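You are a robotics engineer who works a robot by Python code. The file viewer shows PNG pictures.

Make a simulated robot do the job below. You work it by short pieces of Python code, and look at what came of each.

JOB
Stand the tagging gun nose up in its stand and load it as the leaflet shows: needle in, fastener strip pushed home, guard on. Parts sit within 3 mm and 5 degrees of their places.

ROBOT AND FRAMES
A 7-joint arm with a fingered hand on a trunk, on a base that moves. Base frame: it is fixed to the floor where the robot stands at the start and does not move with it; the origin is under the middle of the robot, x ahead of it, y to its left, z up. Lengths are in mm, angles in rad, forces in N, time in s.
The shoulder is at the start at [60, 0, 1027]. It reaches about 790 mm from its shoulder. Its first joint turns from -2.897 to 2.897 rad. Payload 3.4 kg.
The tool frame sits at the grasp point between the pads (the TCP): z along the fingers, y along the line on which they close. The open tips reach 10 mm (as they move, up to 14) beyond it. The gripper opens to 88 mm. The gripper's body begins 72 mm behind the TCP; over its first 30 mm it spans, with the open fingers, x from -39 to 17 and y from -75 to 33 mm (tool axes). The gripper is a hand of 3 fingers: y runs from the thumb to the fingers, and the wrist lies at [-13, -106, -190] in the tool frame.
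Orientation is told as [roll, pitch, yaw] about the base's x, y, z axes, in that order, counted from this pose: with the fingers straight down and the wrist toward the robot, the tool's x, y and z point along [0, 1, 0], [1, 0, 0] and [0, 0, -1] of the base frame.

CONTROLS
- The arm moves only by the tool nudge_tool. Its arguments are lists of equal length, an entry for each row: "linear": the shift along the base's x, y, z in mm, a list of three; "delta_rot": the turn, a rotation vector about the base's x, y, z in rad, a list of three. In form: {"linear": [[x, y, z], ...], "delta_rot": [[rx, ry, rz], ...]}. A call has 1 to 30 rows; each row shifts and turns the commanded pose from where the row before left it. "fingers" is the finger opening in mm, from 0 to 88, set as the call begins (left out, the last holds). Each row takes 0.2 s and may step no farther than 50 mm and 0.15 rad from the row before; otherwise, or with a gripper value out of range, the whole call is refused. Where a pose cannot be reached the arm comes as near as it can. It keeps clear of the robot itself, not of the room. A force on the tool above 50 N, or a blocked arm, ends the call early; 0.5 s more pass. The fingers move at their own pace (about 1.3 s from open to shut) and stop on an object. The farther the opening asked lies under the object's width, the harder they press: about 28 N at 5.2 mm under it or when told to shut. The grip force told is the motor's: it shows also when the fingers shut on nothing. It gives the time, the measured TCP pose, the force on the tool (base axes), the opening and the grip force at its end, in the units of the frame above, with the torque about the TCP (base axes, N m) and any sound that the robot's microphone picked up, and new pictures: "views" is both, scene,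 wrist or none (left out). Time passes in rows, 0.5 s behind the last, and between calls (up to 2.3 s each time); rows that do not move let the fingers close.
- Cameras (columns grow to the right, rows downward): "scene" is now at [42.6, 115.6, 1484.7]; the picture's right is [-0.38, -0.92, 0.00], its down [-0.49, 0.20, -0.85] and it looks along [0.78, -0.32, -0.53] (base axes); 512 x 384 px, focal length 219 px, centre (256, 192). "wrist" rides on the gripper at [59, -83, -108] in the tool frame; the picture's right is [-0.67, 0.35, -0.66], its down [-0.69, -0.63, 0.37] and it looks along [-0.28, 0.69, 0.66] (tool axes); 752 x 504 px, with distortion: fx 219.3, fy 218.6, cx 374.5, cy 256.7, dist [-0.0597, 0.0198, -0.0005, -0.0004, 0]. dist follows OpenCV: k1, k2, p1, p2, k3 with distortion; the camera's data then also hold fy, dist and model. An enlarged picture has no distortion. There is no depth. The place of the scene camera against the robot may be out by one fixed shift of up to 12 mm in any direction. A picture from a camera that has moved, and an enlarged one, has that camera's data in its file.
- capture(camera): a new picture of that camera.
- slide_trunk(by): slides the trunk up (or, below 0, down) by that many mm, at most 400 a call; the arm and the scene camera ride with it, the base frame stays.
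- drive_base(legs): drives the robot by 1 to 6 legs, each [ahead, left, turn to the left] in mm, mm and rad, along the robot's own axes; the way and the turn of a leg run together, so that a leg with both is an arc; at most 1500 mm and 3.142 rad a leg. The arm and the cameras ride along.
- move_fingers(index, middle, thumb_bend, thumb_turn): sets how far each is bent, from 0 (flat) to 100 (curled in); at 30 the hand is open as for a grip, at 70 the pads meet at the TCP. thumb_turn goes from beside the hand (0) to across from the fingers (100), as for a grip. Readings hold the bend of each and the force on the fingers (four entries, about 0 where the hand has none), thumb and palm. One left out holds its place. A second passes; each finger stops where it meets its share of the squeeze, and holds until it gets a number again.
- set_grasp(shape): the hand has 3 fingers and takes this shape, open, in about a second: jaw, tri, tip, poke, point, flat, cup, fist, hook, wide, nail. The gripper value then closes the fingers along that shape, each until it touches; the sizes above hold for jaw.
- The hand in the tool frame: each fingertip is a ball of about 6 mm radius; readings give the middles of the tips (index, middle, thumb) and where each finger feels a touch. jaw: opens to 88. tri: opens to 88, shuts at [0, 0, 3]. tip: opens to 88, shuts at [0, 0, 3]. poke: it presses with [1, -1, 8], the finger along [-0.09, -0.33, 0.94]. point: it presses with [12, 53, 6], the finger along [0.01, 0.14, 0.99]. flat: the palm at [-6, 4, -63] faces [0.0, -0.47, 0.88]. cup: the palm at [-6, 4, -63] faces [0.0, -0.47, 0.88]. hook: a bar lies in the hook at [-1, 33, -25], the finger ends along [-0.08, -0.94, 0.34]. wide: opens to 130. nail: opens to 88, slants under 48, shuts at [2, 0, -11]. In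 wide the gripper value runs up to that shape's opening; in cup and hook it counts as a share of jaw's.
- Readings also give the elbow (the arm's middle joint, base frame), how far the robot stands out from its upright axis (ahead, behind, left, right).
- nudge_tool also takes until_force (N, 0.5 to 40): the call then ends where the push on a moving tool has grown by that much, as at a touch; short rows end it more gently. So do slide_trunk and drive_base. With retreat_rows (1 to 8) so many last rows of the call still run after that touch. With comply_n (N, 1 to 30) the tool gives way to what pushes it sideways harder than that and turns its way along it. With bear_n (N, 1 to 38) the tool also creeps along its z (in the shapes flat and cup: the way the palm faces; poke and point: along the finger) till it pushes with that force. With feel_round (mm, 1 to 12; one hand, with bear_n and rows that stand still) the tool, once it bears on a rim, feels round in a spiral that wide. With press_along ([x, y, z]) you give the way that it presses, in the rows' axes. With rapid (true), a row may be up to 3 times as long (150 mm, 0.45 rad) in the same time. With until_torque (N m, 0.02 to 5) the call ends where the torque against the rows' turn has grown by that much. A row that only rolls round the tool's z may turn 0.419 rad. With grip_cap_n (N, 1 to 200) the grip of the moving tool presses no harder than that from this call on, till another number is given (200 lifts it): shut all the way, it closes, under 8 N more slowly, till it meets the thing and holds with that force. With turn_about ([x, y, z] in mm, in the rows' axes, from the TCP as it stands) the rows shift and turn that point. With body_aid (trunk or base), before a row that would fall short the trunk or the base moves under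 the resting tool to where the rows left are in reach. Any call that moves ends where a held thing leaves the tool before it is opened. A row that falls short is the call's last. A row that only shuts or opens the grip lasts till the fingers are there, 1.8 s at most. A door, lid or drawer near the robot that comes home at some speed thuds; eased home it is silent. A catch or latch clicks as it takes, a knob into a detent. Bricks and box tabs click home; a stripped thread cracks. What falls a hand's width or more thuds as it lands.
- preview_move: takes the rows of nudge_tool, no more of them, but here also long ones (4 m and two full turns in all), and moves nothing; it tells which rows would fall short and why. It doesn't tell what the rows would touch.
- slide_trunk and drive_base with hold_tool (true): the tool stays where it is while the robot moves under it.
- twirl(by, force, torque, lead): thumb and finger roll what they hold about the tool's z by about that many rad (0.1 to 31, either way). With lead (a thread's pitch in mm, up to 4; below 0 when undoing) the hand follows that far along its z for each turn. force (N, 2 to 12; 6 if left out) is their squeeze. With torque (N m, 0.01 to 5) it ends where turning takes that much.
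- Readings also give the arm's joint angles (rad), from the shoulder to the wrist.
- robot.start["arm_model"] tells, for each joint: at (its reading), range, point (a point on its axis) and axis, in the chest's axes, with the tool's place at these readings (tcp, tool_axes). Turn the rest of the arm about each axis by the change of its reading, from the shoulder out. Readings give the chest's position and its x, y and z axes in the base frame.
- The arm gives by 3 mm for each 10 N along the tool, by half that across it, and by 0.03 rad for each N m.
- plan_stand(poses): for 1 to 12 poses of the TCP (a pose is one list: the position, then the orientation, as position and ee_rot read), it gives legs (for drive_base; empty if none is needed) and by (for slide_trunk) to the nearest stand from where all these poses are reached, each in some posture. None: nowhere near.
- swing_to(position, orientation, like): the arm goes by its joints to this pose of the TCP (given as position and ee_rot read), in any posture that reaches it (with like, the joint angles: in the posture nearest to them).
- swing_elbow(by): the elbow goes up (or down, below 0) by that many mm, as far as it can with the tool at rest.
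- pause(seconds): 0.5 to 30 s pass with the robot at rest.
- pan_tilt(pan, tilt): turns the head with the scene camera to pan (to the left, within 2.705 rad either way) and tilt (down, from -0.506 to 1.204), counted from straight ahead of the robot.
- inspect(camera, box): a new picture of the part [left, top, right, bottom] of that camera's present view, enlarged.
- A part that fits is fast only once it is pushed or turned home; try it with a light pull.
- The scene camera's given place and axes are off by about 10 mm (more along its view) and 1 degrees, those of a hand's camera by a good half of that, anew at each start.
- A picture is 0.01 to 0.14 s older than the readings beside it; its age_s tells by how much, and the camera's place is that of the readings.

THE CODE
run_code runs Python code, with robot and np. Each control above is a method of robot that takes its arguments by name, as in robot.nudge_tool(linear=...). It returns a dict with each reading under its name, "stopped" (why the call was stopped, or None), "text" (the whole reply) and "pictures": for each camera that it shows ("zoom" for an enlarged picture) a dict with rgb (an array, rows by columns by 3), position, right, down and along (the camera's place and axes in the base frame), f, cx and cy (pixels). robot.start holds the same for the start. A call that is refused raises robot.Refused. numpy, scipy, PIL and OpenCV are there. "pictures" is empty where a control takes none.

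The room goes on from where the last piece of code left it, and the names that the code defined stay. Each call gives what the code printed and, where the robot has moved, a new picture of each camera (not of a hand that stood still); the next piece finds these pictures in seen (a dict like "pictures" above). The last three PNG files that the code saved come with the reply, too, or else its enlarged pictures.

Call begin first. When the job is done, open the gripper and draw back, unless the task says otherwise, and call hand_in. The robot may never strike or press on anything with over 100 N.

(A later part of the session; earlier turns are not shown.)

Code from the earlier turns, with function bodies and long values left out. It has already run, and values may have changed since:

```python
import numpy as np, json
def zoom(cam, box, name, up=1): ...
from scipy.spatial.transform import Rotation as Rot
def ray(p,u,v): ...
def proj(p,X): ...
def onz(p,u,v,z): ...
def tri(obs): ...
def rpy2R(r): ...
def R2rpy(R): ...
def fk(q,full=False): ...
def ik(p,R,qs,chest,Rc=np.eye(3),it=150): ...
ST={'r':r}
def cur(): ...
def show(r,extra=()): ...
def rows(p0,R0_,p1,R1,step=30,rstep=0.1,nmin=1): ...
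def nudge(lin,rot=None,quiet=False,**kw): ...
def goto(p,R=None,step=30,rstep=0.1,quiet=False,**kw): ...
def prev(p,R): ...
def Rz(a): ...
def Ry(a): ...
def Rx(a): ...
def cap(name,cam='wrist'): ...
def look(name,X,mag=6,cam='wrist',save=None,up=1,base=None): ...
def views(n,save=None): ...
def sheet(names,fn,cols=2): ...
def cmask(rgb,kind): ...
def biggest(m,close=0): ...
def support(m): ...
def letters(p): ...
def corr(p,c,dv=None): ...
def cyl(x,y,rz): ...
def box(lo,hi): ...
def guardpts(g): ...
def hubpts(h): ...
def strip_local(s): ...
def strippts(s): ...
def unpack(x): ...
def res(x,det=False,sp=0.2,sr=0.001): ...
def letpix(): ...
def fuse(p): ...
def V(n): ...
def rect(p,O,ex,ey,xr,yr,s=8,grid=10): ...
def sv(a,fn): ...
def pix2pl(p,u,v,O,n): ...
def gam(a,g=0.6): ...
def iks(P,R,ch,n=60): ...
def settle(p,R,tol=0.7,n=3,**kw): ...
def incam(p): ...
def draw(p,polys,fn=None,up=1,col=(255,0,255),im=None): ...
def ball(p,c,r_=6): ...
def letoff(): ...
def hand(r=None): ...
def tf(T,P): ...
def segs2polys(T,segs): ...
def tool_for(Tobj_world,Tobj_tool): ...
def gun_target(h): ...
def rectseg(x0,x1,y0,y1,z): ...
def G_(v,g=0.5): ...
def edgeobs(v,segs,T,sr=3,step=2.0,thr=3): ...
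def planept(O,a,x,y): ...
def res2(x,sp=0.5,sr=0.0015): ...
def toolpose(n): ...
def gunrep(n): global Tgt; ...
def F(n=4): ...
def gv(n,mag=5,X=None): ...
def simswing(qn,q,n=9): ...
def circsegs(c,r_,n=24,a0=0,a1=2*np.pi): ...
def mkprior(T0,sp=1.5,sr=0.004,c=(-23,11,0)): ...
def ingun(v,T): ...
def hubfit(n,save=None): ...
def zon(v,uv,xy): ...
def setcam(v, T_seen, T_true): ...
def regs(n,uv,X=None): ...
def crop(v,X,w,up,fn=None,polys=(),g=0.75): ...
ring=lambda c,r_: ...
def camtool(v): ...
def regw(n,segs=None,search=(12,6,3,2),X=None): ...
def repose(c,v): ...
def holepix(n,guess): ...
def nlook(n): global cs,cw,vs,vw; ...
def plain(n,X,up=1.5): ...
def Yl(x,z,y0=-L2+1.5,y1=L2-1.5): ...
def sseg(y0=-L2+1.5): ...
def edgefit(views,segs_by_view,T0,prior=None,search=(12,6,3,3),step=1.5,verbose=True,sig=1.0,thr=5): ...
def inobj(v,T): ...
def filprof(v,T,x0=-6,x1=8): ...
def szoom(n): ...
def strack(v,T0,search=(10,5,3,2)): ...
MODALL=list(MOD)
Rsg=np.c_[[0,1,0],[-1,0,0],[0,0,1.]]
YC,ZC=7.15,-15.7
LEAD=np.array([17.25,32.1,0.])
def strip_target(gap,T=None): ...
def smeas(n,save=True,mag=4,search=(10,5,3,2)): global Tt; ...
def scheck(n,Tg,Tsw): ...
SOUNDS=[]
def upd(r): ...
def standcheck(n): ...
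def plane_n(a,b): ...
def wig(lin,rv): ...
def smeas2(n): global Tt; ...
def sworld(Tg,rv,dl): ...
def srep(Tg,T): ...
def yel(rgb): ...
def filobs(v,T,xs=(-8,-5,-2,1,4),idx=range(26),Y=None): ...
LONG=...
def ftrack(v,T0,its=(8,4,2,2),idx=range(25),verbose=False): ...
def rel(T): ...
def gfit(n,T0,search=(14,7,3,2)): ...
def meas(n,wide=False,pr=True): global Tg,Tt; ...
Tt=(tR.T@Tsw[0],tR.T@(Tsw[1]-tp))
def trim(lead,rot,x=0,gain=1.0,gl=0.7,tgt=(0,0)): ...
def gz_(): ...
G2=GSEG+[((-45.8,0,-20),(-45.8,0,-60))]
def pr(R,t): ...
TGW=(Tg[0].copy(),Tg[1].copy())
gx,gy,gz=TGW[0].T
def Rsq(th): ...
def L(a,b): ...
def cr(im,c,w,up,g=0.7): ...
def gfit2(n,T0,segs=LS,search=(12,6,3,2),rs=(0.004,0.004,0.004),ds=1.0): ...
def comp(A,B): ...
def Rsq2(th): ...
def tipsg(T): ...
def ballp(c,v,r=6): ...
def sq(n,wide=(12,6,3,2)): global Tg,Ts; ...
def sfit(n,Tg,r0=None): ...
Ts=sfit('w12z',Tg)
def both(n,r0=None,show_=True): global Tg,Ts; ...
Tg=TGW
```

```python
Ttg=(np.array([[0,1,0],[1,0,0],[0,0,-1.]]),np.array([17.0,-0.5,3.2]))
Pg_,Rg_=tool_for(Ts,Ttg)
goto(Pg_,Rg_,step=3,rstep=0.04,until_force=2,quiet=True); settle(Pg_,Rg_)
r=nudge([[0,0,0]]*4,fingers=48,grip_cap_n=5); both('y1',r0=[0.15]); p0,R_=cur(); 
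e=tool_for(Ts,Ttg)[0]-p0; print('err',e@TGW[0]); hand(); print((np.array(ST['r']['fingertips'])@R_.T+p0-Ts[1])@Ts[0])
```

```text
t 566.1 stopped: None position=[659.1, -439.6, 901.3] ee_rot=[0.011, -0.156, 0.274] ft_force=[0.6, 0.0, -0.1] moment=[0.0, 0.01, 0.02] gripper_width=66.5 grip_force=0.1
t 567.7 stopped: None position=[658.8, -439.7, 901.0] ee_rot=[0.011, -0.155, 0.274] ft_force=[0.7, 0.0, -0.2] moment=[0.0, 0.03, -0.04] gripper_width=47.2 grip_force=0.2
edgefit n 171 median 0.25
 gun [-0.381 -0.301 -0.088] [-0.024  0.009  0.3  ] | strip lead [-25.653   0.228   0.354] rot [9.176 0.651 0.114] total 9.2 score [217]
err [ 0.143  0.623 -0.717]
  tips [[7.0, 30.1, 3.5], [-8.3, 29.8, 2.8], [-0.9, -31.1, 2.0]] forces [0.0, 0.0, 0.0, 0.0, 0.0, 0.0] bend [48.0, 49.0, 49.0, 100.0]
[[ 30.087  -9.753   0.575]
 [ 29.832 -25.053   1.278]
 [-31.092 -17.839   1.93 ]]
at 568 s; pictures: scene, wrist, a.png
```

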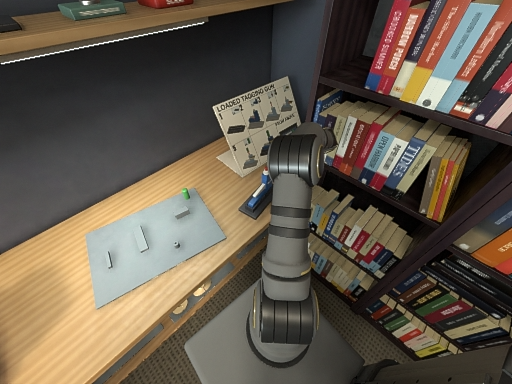

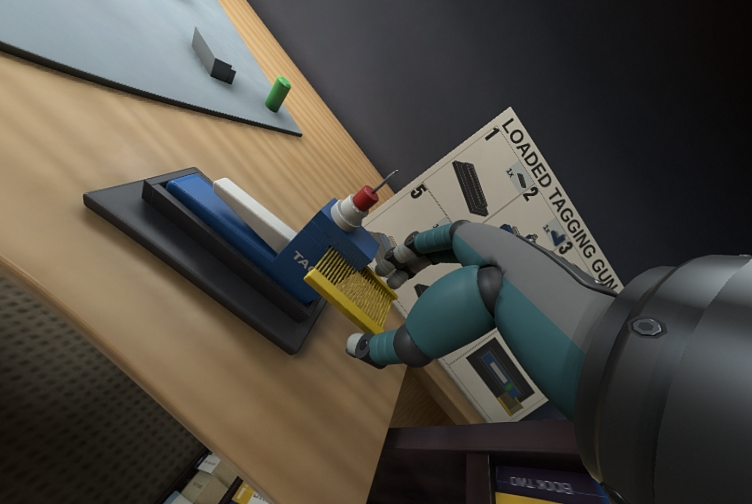

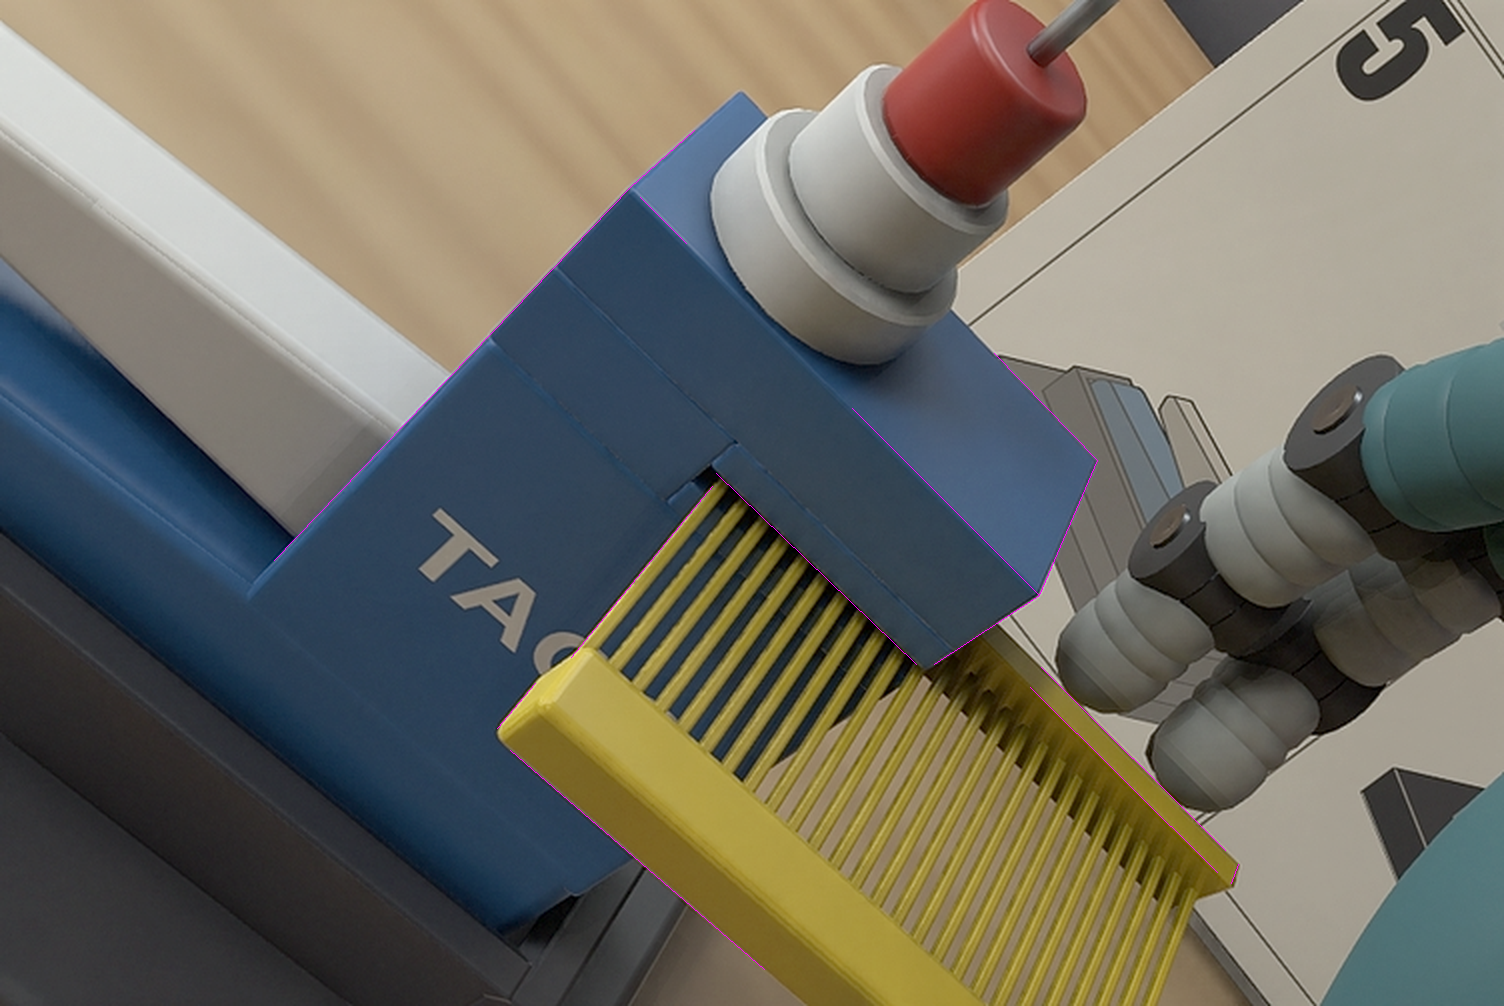

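```python
nudge([e/2]*2+[[0,0,0]]*2,quiet=True)
r=nudge([[0,0,0]]*8,fingers=0,grip_cap_n=6); hand(r); both('y2',r0=[0.15,0.1])
r=nudge([[0,0,0]]*5,fingers=0,grip_cap_n=200); hand(r); lead,rot=both('y3',r0=[0.15,0.1])
p0,R_=cur(); piv=tf(Ts,[17.25,19,0])-p0
rv=-Tg[0]@np.radians(rot)
r=nudge([[0,0,0]]*6+[[0,0,0]]*2,[rv/6]*6+[[0,0,0]]*2,turn_about=[float(a) for a in piv]); hand(r); F(); lead,rot=both('y4',r0=[0.05,0,-0.05])
```

```text
t 571.2 stopped: None position=[659.7, -439.7, 900.7] ee_rot=[0.011, -0.155, 0.274] ft_force=[0.3, 0.4, 0.2] moment=[0.0, -0.05, 0.01] gripper_width=32.5 grip_force=6.1
   >> touch: [[6.6, 18.1, 3.2], [-7.2, 17.6, 2.9], [-0.5, -19.1, 3.2]]
  tips [[6.5, 21.9, 3.1], [-7.3, 21.7, 3.0], [-0.4, -24.1, 2.7]] forces [2.9, 3.3, 0.0, 0.0, 5.9, 0.0] bend [56.0, 56.0, 55.0, 100.0]
   touch [[6.6, 18.1, 3.2], [-7.2, 17.6, 2.9], [-0.5, -19.1, 3.2]]
edgefit n 171 median 0.25
 gun [-0.719 -1.093  0.149] [0.104 0.039 0.237] | strip lead [-25.577   0.099   0.347] rot [8.715 0.752 0.105] total 8.7 score [217, 217]
t 572.3 stopped: None position=[660.0, -440.5, 899.7] ee_rot=[0.012, -0.155, 0.274] ft_force=[-0.1, 0.5, 0.4] moment=[0.03, -0.02, 0.07] gripper_width=25.8 grip_force=28.0
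   >> touch: [[6.8, 17.4, 2.6], [-7.6, 17.9, 3.1], [0.2, -18.7, 3.4]]
  tips [[7.2, 21.6, 2.9], [-7.0, 21.5, 3.0], [-0.1, -23.0, 2.6]] forces [13.4, 13.6, 0.0, 0.0, 27.3, 0.1] bend [56.0, 56.0, 55.0, 100.0]
   touch [[6.8, 17.4, 2.6], [-7.6, 17.9, 3.1], [0.2, -18.7, 3.4]]
edgefit n 171 median 0.24
 gun [ 0.136 -0.399 -0.833] [0.067 0.079 0.308] | strip lead [-25.381   0.189   0.356] rot [8.851 0.789 0.054] total 8.9 score [207, 207]
t 574.2 stopped: None position=[659.5, -441.1, 903.2] ee_rot=[-0.001, -0.003, 0.274] ft_force=[-0.1, -0.6, 0.3] moment=[-0.02, 0.01, 0.01] gripper_width=25.8 grip_force=28.3
   >> touch: [[7.0, 18.9, 3.6], [-6.9, 17.5, 2.6], [-0.3, -19.1, 2.6]]
  tips [[7.2, 21.6, 2.9], [-7.0, 21.5, 3.0], [-0.1, -23.0, 2.6]] forces [13.4, 13.7, 0.0, 0.0, 27.2, 0.0] bend [56.0, 57.0, 55.0, 100.0]
   touch [[7.0, 18.9, 3.6], [-6.9, 17.5, 2.6], [-0.3, -19.1, 2.6]]
  F stand frame [ 0.263  0.096 -0.02 ] M [-0.048  0.013 -0.03 ] pos [659.1, -441.2, 902.8]
edgefit n 171 median 0.25
 gun [-0.081 -0.495 -0.266] [-0.077  0.144 -0.009] | strip lead [-25.807  -0.283  -0.613] rot [ 0.414  0.046 -0.171] total 0.5 score [207, 207, 207]
at 575 s; pictures: scene, wrist, a.png
```

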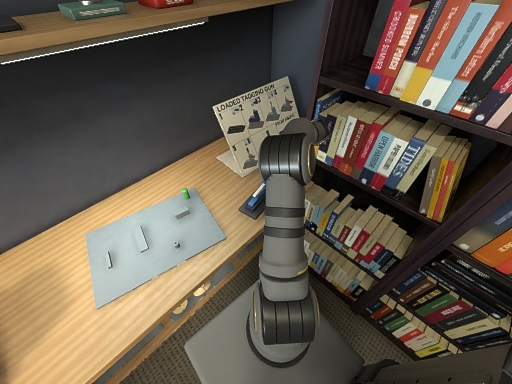

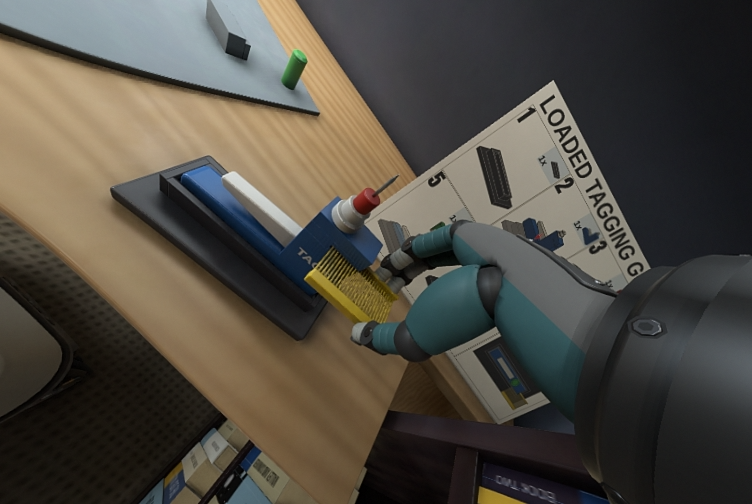

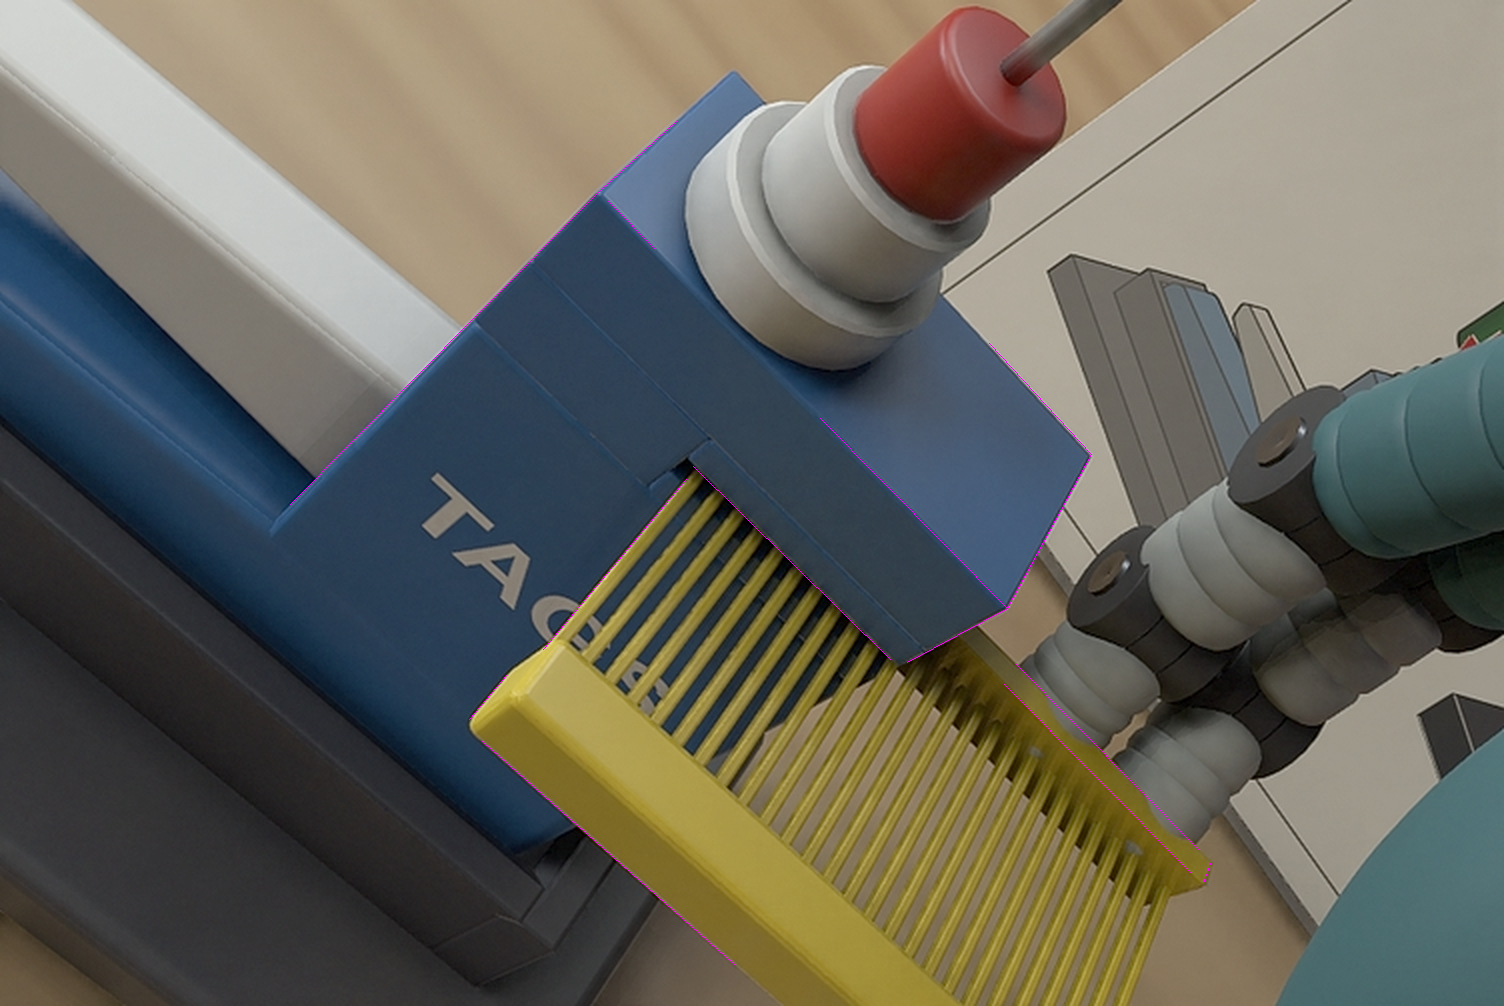

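```python
for i in range(10):
    r=nudge([-gx*0.4]*2+[[0,0,0]]*3,quiet=True); f=np.array(r['mean force'])@TGW[0]
    print(i,'F',f.round(1),'pos',((np.array(r['position'])-TGW[1])@TGW[0]).round(1),r['finger forces'],r.get('touch'))
    lead,rot=both('y5_%d'%i,r0=[0.03,0,-0.03])
    if SOUNDS or f[0]>13.5 or r['stopped']: break
```

```text
0 F [ 1.1 -0.6  0.6] pos [ 23.1 -10.4 -11.7] [13.5, 13.6, 0.0, 0.0, 27.3, 0.0] [[7.5, 17.3, 3.8], [-6.8, 17.4, 3.3], [-0.3, -19.0, 3.8]]
edgefit n 171 median 0.26
 gun [-0.777 -0.324  0.521] [-0.279  0.113 -0.113] | strip lead [-25.827  -0.271  -0.623] rot [ 0.647  0.321 -0.053] total 0.7 score [205, 205, 207]
1 F [ 1.4 -0.2  0.5] pos [ 22.9  -8.6 -12.6] [13.4, 13.3, 0.0, 0.0, 27.5, 0.0] [[7.2, 17.6, 2.6], [-7.8, 17.8, 2.6], [-0.5, -19.1, 3.1]]
edgefit n 171 median 0.25
 gun [-0.84   0.752  0.596] [-0.713 -0.215  0.156] | strip lead [-25.816  -0.111  -0.772] rot [ 1.075  0.263 -0.391] total 1.2 score [207, 207, 188]
2 F [ 3.4 -0.1  1. ] pos [ 23.2  -9.2 -12.6] [13.8, 13.6, 0.0, 0.1, 27.3, 0.0] [[7.3, 18.2, 2.8], [-7.4, 17.8, 3.2], [-0.1, -18.6, 3.2]]
edgefit n 171 median 0.25
 gun [-0.839  0.609  0.492] [-0.509 -0.253  0.116] | strip lead [-25.807  -0.005  -0.728] rot [ 1.135  0.355 -0.687] total 1.4 score [209, 209, 189]
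3 F [ 4.6 -0.2  1.6] pos [ 22.8  -8.7 -12.2] [14.3, 13.7, 0.0, 0.0, 28.1, 0.0] [[7.8, 18.2, 3.2], [-8.4, 18.3, 3.2], [0.3, -20.4, 3.6]]
edgefit n 171 median 0.25
 gun [-0.669  0.525  1.669] [-0.416 -0.412  0.118] | strip lead [-25.827  -0.195  -0.573] rot [1.014 0.544 0.243] total 1.2 score [211, 211, 211]
4 F [ 6.  -0.1  2.1] pos [ 22.9  -9.7 -10.7] [14.5, 13.7, 0.1, 0.0, 28.2, 0.1] [[7.2, 17.8, 2.1], [-7.8, 17.5, 2.9], [0.6, -20.6, 2.8]]
edgefit n 171 median 0.25
 gun [-1.296  0.014  1.591] [-0.305 -0.889  0.074] | strip lead [-25.836  -0.136  -0.525] rot [ 1.125  0.698 -0.057] total 1.3 score [213, 213, 202]
5 F [8.2 0.6 2.9] pos [ 21.6  -8.8 -11.2] [14.9, 13.8, 0.1, 0.0, 28.3, 0.0] [[7.5, 18.3, 3.3], [-8.7, 18.3, 2.7], [-0.7, -19.7, 2.3]]
edgefit n 171 median 0.25
 gun [-1.619  0.514  2.192] [-0.275 -1.084 -0.086] | strip lead [-25.814  -0.053  -0.596] rot [ 1.132  0.73  -0.341] total 1.4 score [215, 215, 195]
6 F [ 8.2 -0.1  3. ] pos [ 21.8  -9.1 -11.6] [15.1, 13.7, 0.0, 0.0, 28.6, 0.0] [[7.8, 18.1, 3.2], [-7.9, 17.4, 1.9], [-0.2, -20.2, 3.2]]
edgefit n 171 median 0.24
 gun [-1.499  0.69   1.978] [-0.293 -0.971 -0.106] | strip lead [-25.795   0.046  -0.63 ] rot [ 1.077  0.78  -1.008] total 1.7 score [216, 144, 179]
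7 F [ 9.8 -0.1  3.7] pos [ 21.3  -9.  -11.3] [15.1, 13.7, 0.0, 0.1, 28.6, 0.0] [[8.0, 17.6, 3.2], [-7.8, 17.8, 3.1], [-0.6, -19.6, 2.9]]
edgefit n 171 median 0.24
 gun [-1.781  0.83   2.259] [-0.283 -1.117 -0.032] | strip lead [-25.834  -0.013  -0.426] rot [ 1.154  0.94  -1.137] total 1.9 score [217, 197, 185]
8 F [10.9 -0.4  4.4] pos [20.4 -9.8 -9.4] [14.8, 13.7, 0.0, 0.0, 28.8, 0.0] [[8.5, 17.8, 3.2], [-7.8, 16.8, 2.9], [0.3, -20.1, 3.4]]
edgefit n 171 median 0.26
 gun [-2.863 -0.3    2.87 ] [-0.279 -1.423 -0.074] | strip lead [-24.786  -0.02   -1.44 ] rot [-0.31  -7.598 -5.754] total 9.5 score [167, 156, 178]
9 F [11.6 -0.5  4.8] pos [20.1 -9.7 -9.3] [14.7, 13.8, 0.0, 0.0, 28.7, 0.0] [[6.5, 18.0, 3.5], [-7.6, 17.8, 3.3], [-0.5, -19.0, 3.3]]
edgefit n 171 median 0.25
 gun [-3.022 -0.378  3.094] [-0.254 -1.519 -0.051] | strip lead [-24.828   0.346  -2.709] rot [-2.001 -4.811 -4.697] total 7.0 score [157, 185, 169]
at 586 s; pictures: scene, wrist, a.png
```

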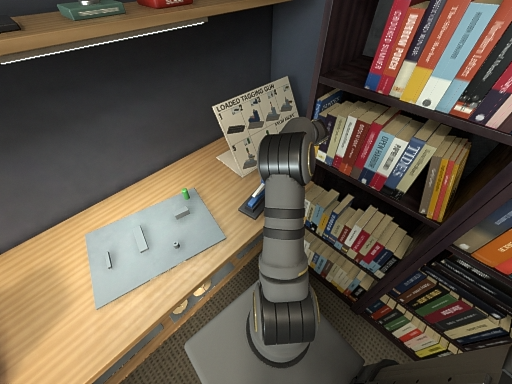

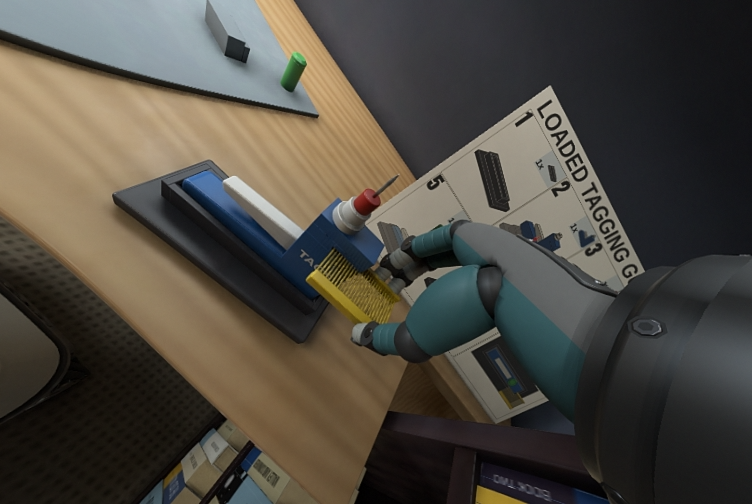

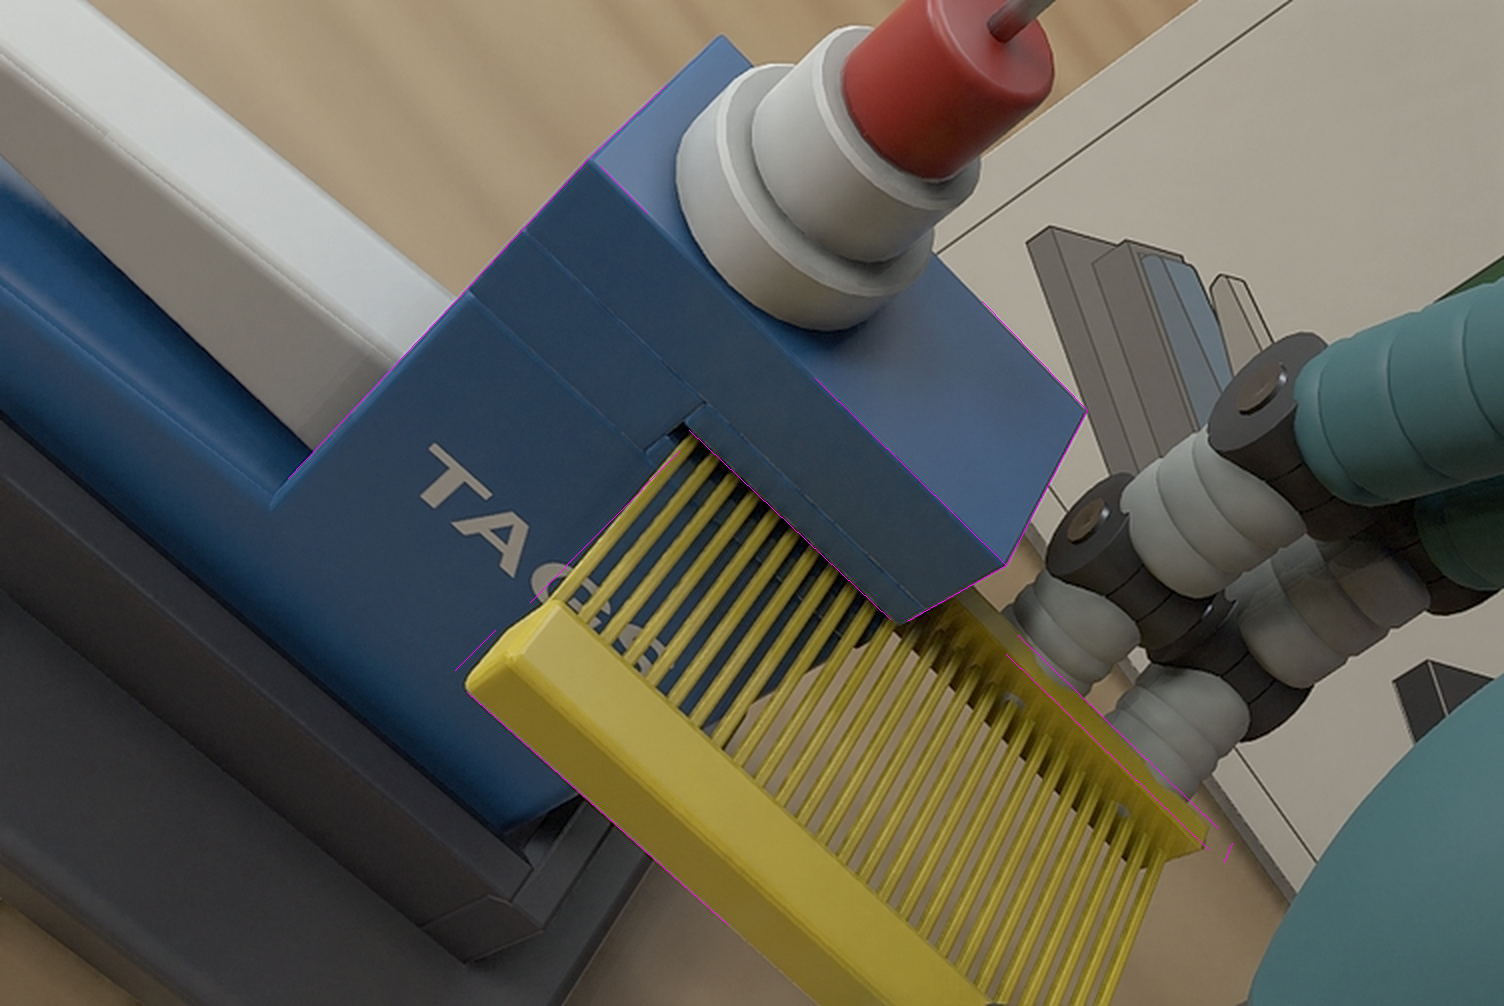

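```python
def both(n,r0=None,show_=True,starts=None):
    global Tg,Ts
    p=cap(n); z=look(n+'z',tf(TGW,[-12,0,-12]),4,base=p); vv=G_(V(n+'z'),0.7)
    Tg=gfit2(n+'z',Tg,segs=G2,search=(14,7,3,2),rs=(0.02,0.02,0.02))
    res=[]
    if starts is None: starts=[[roll,0,0] for roll in ([0.15,0.1,0.05,0,-0.05] if r0 is None else r0)]
    for rv in starts:
        T0=sworld(Tg,rv,[0,0,0])
        try: T=ftrack(vv,T0,its=(10,5,2,2))
        except Exception as e: continue
        sc=len(edgeobs(vv,LONG+[MODALL[4],MODALL[5],MODALL[6]],T,1,0.5,6))
        lead=(tf(T,LEAD)-Tg[1])@Tg[0]-[0,YC,ZC]; rot=np.degrees(Rot.from_matrix(Tg[0].T@T[0]@Rsg.T).as_rotvec())
        res.append((sc-5*max(0,np.abs(lead[1:]).max()-1.2),T,lead,rot))
    sc,Ts,lead,rot=max(res,key=lambda a:a[0])
    print(' gun',(tf(Tg,[-20,7,-5])-tf(TGW,[-20,7,-5]))@TGW[0],np.degrees(Rot.from_matrix(TGW[0].T@Tg[0]).as_rotvec()),'| strip lead',lead,'rot',rot,'total %.1f'%np.linalg.norm(rot),'score',[round(a[0]) for a in res])
    if show_: draw(vv,segs2polys(Tg,G2)+segs2polys(Ts,LONG+[MODALL[4],MODALL[5],MODALL[6]]),'a.png',up=2)
    return lead,rot
ST4=[[0.02,0.02,0],[0.02,0.04,0],[0.02,0.02,-0.02],[0.02,0.02,0.02],[0.02,0,0]]
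for i in range(6):
    r=nudge([-gx*0.2-gz*0.4]*2+[[0,0,0]]*3,quiet=True); f=np.array(r['mean force'])@TGW[0]
    print(i,'F',f.round(1),'pos',((np.array(r['position'])-TGW[1])@TGW[0]).round(1),r['finger forces'],r.get('touch'))
    lead,rot=both('y6_%d'%i,starts=ST4)
    if SOUNDS or f[0]>15.5 or r['stopped']: break
```

```text
0 F [11.9 -0.1  5. ] pos [ 21.4  -9.1 -12.1] [15.2, 13.6, 0.1, 0.0, 28.6, 0.0] [[6.5, 17.8, 2.2], [-8.3, 17.2, 2.9], [0.2, -19.7, 3.2]]
edgefit n 171 median 0.25
 gun [-2.201 -0.085  1.643] [-0.232 -1.068  0.106] | strip lead [-25.782   0.173  -0.546] rot [ 1.259  1.007 -1.276] total 2.1 score [217, 217, 217, 129, 150]
1 F [13.3  0.2  5.4] pos [ 21.2  -9.2 -12.3] [15.2, 13.8, 0.0, 0.0, 28.7, 0.0] [[6.8, 18.3, 3.1], [-8.5, 17.3, 2.8], [-0.2, -19.8, 2.9]]
edgefit n 171 median 0.25
 gun [-2.107 -0.073  1.514] [-0.204 -0.984 -0.052] | strip lead [-25.779   0.09   -0.466] rot [ 1.212  1.037 -1.263] total 2.0 score [217, 217, 217, 129, 195]
2 F [14.2  0.1  5.8] pos [ 19.5 -10.2 -12.1] [15.1, 13.9, 0.0, 0.0, 28.8, 0.1] [[6.9, 18.1, 2.8], [-8.3, 17.0, 3.0], [-0.1, -20.3, 2.1]]
edgefit n 171 median 0.26
 gun [-2.382 -0.658  1.941] [-0.262 -0.787 -0.034] | strip lead [-25.776   0.076  -0.442] rot [ 1.339  1.028 -1.284] total 2.1 score [217, 217, 217, 132, 197]
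3 F [15.5 -0.5  6.5] pos [ 20.   -9.7 -13.5] [15.0, 13.8, 0.0, 0.0, 28.9, 0.0] [[6.5, 17.6, 3.2], [-7.4, 16.4, 3.3], [-0.4, -19.6, 1.8]]
edgefit n 171 median 0.25
 gun [-1.204  0.048  1.433] [-0.124 -0.414  0.169] | strip lead [-25.658   0.394  -0.866] rot [ 1.305  0.916 -1.398] total 2.1 score [217, 217, 217, 127, 185]
4 F [15.8  0.2  6.6] pos [ 19.  -10.8 -13.7] [15.4, 14.1, 0.0, 0.0, 28.7, 0.0] [[6.5, 18.0, 3.6], [-7.8, 16.7, 2.2], [-2.3, -20.8, 2.3]]
edgefit n 171 median 0.26
 gun [-1.393 -1.079  0.402] [ 0.045 -0.223  0.036] | strip lead [-25.649   0.278  -0.763] rot [ 1.351  0.925 -1.272] total 2.1 score [217, 217, 217, 217, 182]
at 592 s; pictures: scene, wrist, a.png
```

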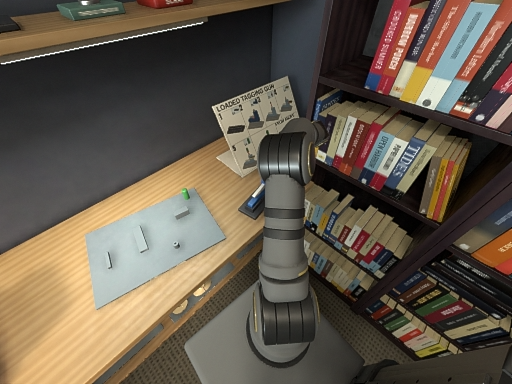

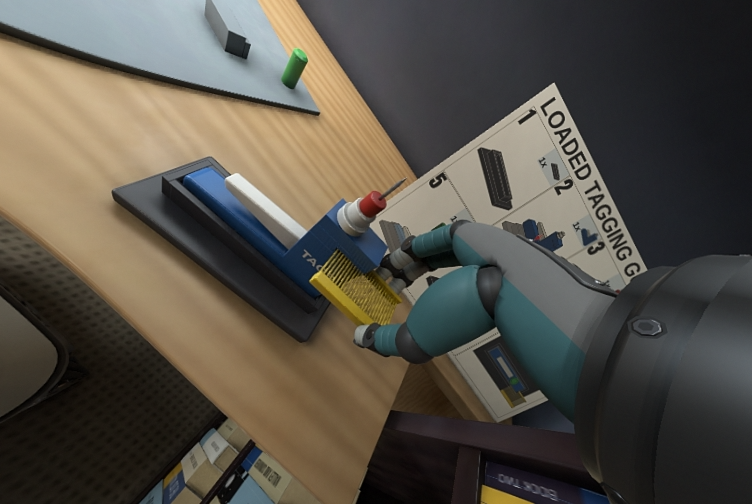

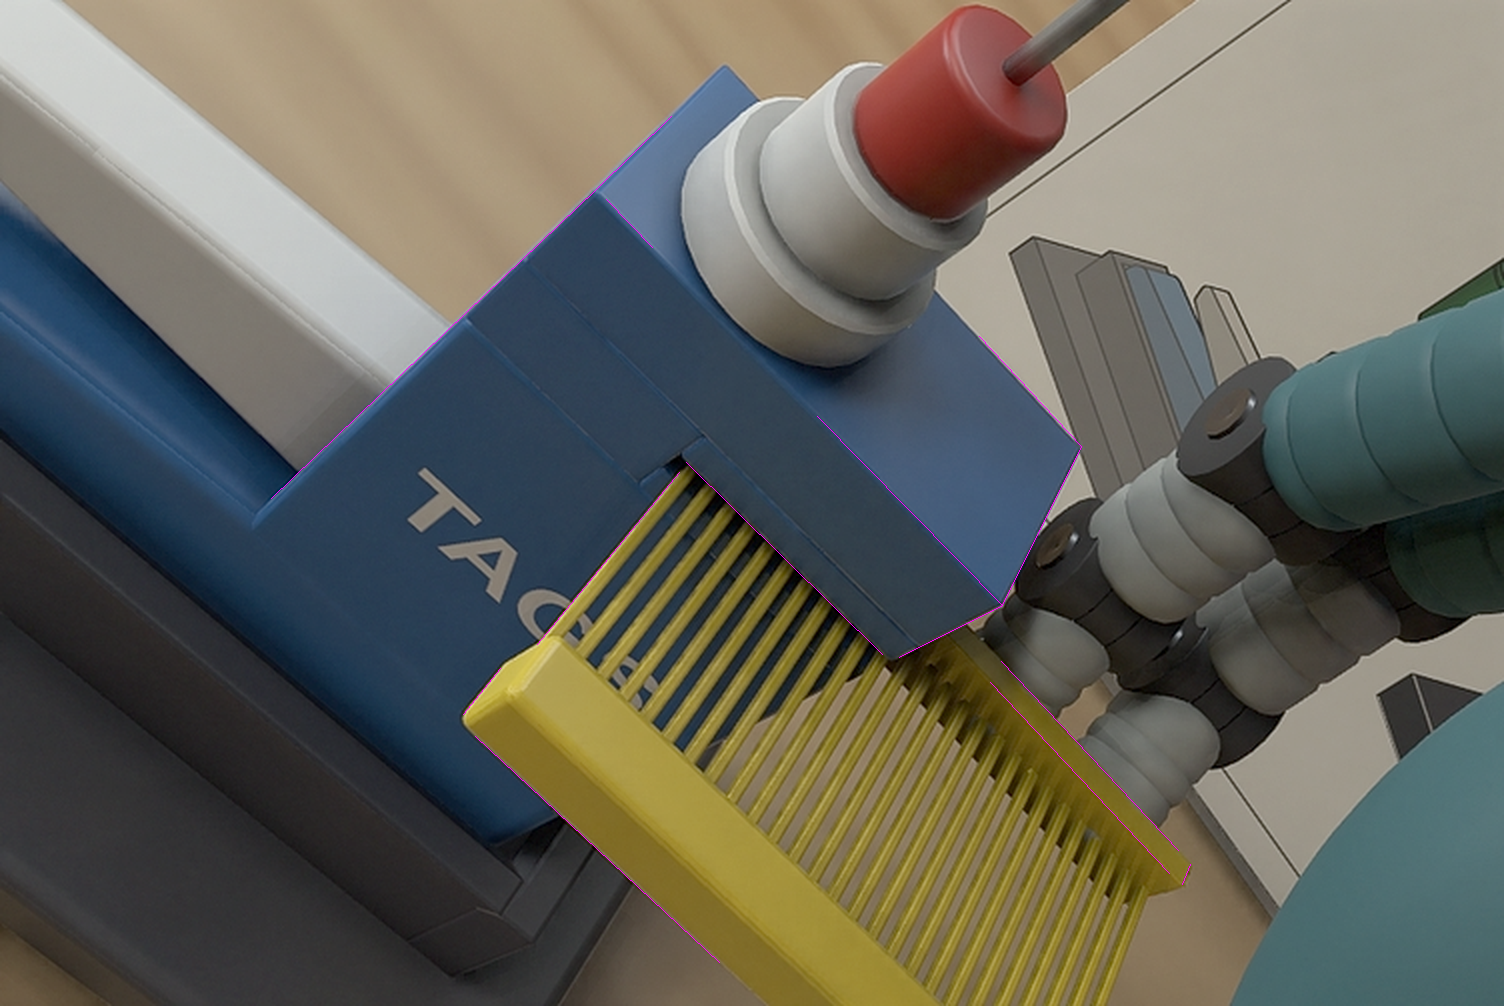

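```python
r=nudge([gx*1.0+gz*0.35]*10+[gx*1.0]*3+[[0,0,0]]*3); print(np.array(r['mean force'])@TGW[0])
def track(n):
    global Tg,Ts,Tt
    p=cap(n); z=look(n+'z',tf(TGW,[-12,0,-12]),4,base=p); vv=G_(V(n+'z'),0.7)
    Tg=gfit2(n+'z',Tg,segs=G2,search=(14,7,3,2),rs=(0.02,0.02,0.02))
    tp,tR=toolpose(n); T0=(tR@Tt[0],tR@Tt[1]+tp); res=[]
    for dy in (0,-0.7,0.7,-1.4,1.4):
        T=ftrack(vv,(T0[0],T0[1]+T0[0]@[0,dy,0]),its=(8,4,2,2)); res.append((len(edgeobs(vv,LONG+[MODALL[4],MODALL[5],MODALL[6]],T,1,0.5,6)),T))
    Ts=max(res,key=lambda a:a[0])[1]; Tt=(tR.T@Ts[0],tR.T@(Ts[1]-tp))
    lead=(tf(Ts,LEAD)-Tg[1])@Tg[0]-[0,YC,ZC]; rot=np.degrees(Rot.from_matrix(Tg[0].T@Ts[0]@Rsg.T).as_rotvec())
    print(' gun',(tf(Tg,[-20,7,-5])-tf(TGW,[-20,7,-5]))@TGW[0],np.degrees(Rot.from_matrix(TGW[0].T@Tg[0]).as_rotvec()),'| lead',lead,'rot',rot,[a[0] for a in res])
    draw(vv,segs2polys(Tg,G2)+segs2polys(Ts,LONG+[MODALL[4],MODALL[5],MODALL[6]]),'a.png',up=2)
    return lead,rot
# pose in hand from the unloaded picture y4
vv=G_(V('y4z'),0.7); Tg4=gfit2('y4z',TGW,segs=G2,search=(14,7,3,2),rs=(0.01,0.01,0.01)); T4=ftrack(vv,sworld(Tg4,[0,0,0],[0,0,0]),its=(10,5,2,2)); tp,tR=toolpose('y4'); Tt=(tR.T@T4[0],tR.T@(T4[1]-tp)); print(Tt[1])
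Tg=TGW; lead,rot=track('y7')
```

```text
t 594.9 stopped: None position=[659.8, -444.1, 901.9] ee_rot=[-0.001, -0.004, 0.276] ft_force=[-0.1, 0.8, 0.8] moment=[0.0, -0.01, -0.01] gripper_width=25.1 grip_force=27.8
   >> touch: [[8.0, 17.7, 2.7], [-6.7, 17.0, 2.9], [1.2, -20.4, 2.3]]
[ 0.203 -0.014  0.08 ]
edgefit n 171 median 0.25
[18.133 -0.694  3.737]
edgefit n 171 median 0.24
 gun [ 0.504  0.162 -0.154] [-0.369 -0.025  0.021] | lead [-21.441   0.694  -0.315] rot [ 0.976  1.554 -1.764] [217, 217, 217, 217, 161]
at 595 s; pictures: scene, wrist, a.png
```

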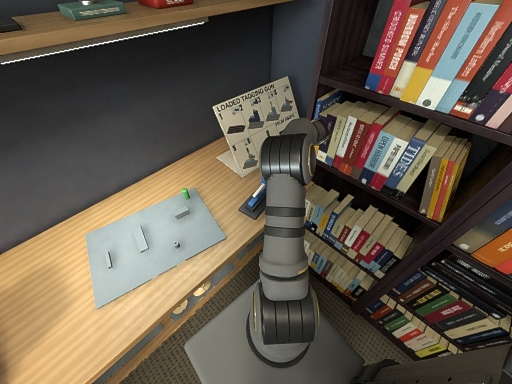

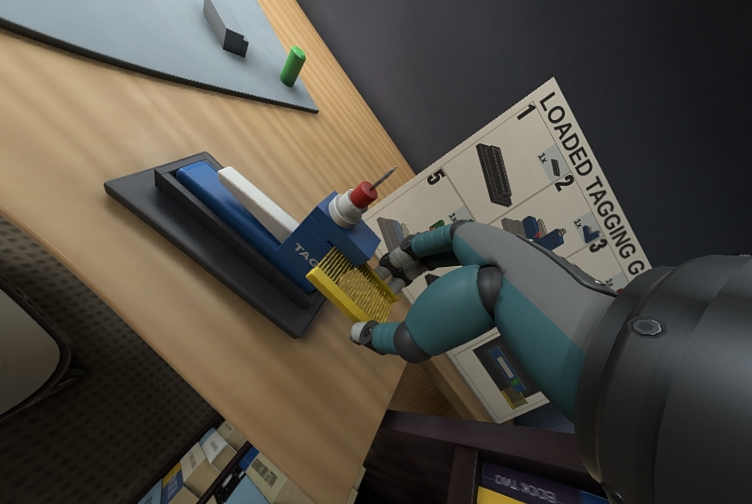

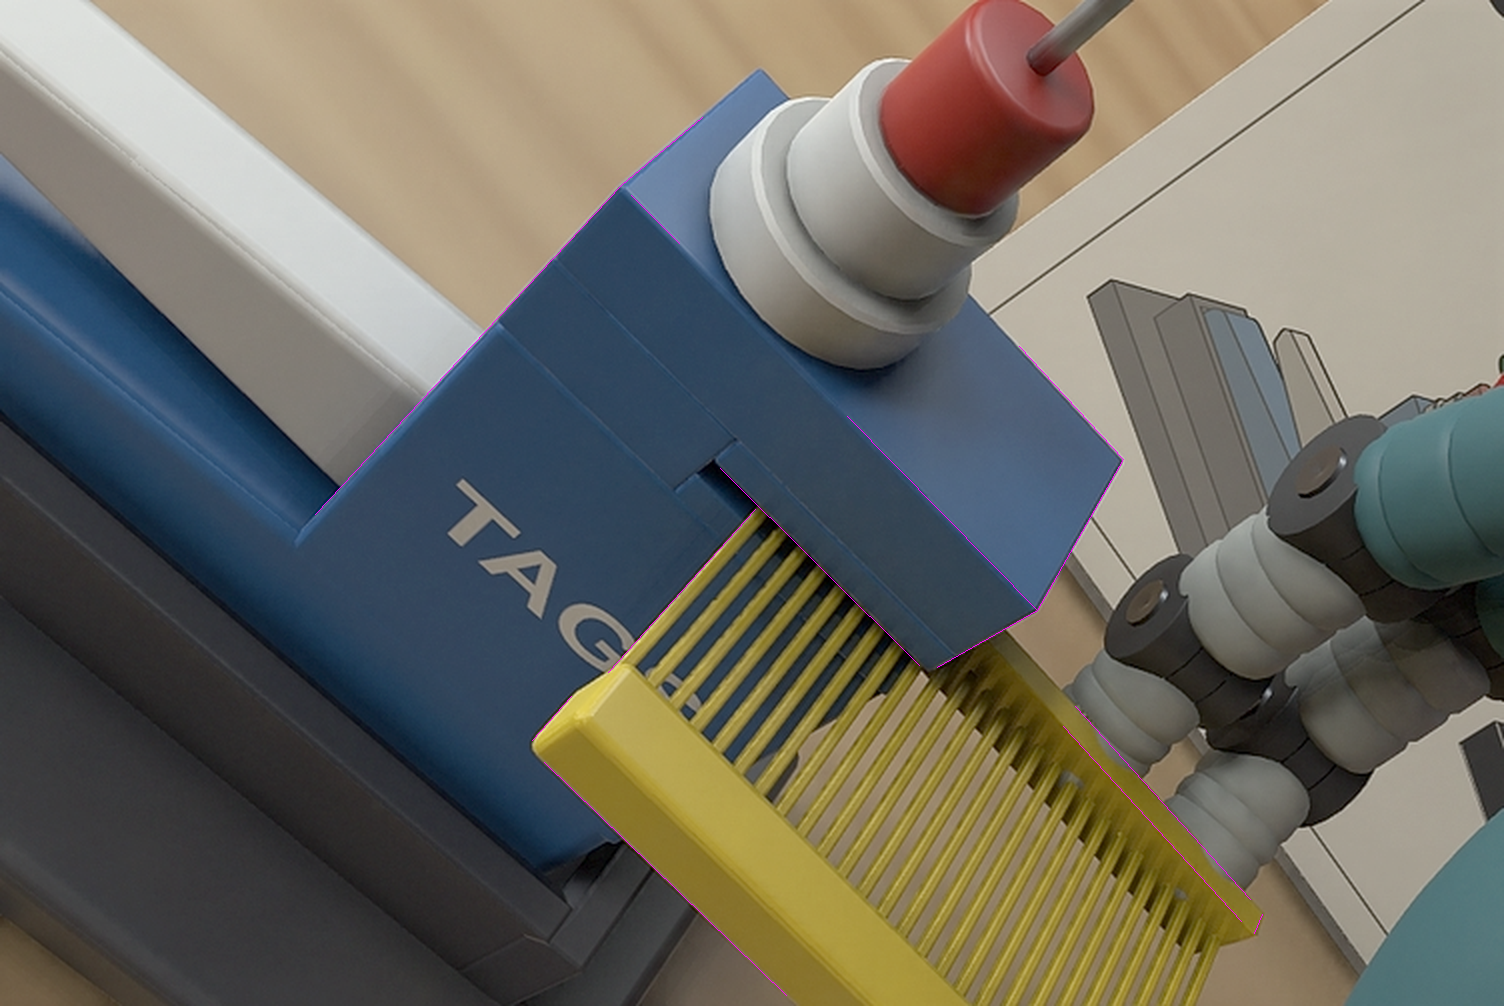

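```python
def centre(lead,rot,x=-21.0,dz=0.0,dy=0.0):
    p0,R_=cur(); piv=tf(Ts,LEAD)-p0
    d=Tg[0]@np.array([x-lead[0],dy-lead[1],dz-lead[2]]); rv=-Tg[0]@np.radians(rot)
    return nudge([d/3]*3+[[0,0,0]]*2,[rv/3]*3+[[0,0,0]]*2,turn_about=[float(a) for a in piv],quiet=True)
for k,dz in enumerate((0,0.5,0.0)):
    centre(lead,rot,dz=dz); lead,rot=track('y8_%d'%k)
    r=nudge([-gx*(lead[0]+25.8+3.0),[0,0,0],[0,0,0]],quiet=True); print(k,np.array(r['mean force'])@TGW[0]); track('y9_%d'%k)
    if SOUNDS: break
    r=nudge([gx*2.5]*3+[[0,0,0]]*2,quiet=True); print('   out',np.array(r['mean force'])@TGW[0]); lead,rot=track('y10_%d'%k)
```

```text
edgefit n 171 median 0.24
 gun [-0.291  0.501  0.23 ] [-0.315 -0.059 -0.026] | lead [-20.863   0.011   0.011] rot [-0.254 -0.199 -0.321] [217, 217, 217, 200, 161]
0 [2.585 0.321 0.533]
edgefit n 171 median 0.28
 gun [-3.006  0.409  2.216] [-0.278 -1.098 -0.036] | lead [-25.747   0.089  -0.105] rot [-0.035  1.524 -0.716] [217, 217, 217, 217, 172]
   out [ 0.341  0.074 -0.139]
edgefit n 171 median 0.24
 gun [-1.251 -0.352 -0.054] [-0.143 -0.037 -0.178] | lead [-21.316  -0.304   0.191] rot [-0.807  0.317  2.599] [217, 217, 216, 217, 167]
edgefit n 171 median 0.26
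 gun [-0.123 -1.566  0.378] [ 0.228 -0.016 -0.272] | lead [-21.301  -0.547  -0.204] rot [-0.012 -1.393  1.217] [214, 197, 214, 196, 214]
1 [ 3.135 -0.059  1.01 ]
edgefit n 171 median 0.25
 gun [-1.794  0.122  1.884] [-0.043 -0.773 -0.128] | lead [-25.707   0.076  -0.918] rot [ 0.867  0.214 -1.113] [217, 217, 217, 202, 166]
   out [-0.474  0.086  0.111]
edgefit n 171 median 0.25
 gun [-1.237 -0.728  0.35 ] [-0.225  0.1   -0.08 ] | lead [-22.373   0.705  -0.378] rot [ 0.898 -2.134 -0.902] [217, 201, 217, 201, 217]
edgefit n 171 median 0.25
 gun [-0.74  -0.783 -1.195] [-0.268 -0.087 -0.094] | lead [-20.914  -0.355   0.266] rot [0.272 0.335 0.087] [216, 216, 216, 196, 161]
2 [ 1.758 -0.056  0.61 ]
edgefit n 171 median 0.25
 gun [-2.329 -0.293  2.077] [-0.295 -0.829 -0.222] | lead [-25.795  -0.487  -0.048] rot [ 0.569  1.383 -0.234] [217, 217, 217, 217, 170]
   out [-0.121 -0.211 -0.622]
edgefit n 171 median 0.24
 gun [-0.241  2.2    0.268] [-1.364 -0.049  0.14 ] | lead [-20.449   0.833   0.605] rot [ 1.136  0.975 -3.211] [217, 198, 217, 198, 217]
at 604 s; pictures: scene, wrist, a.png
```

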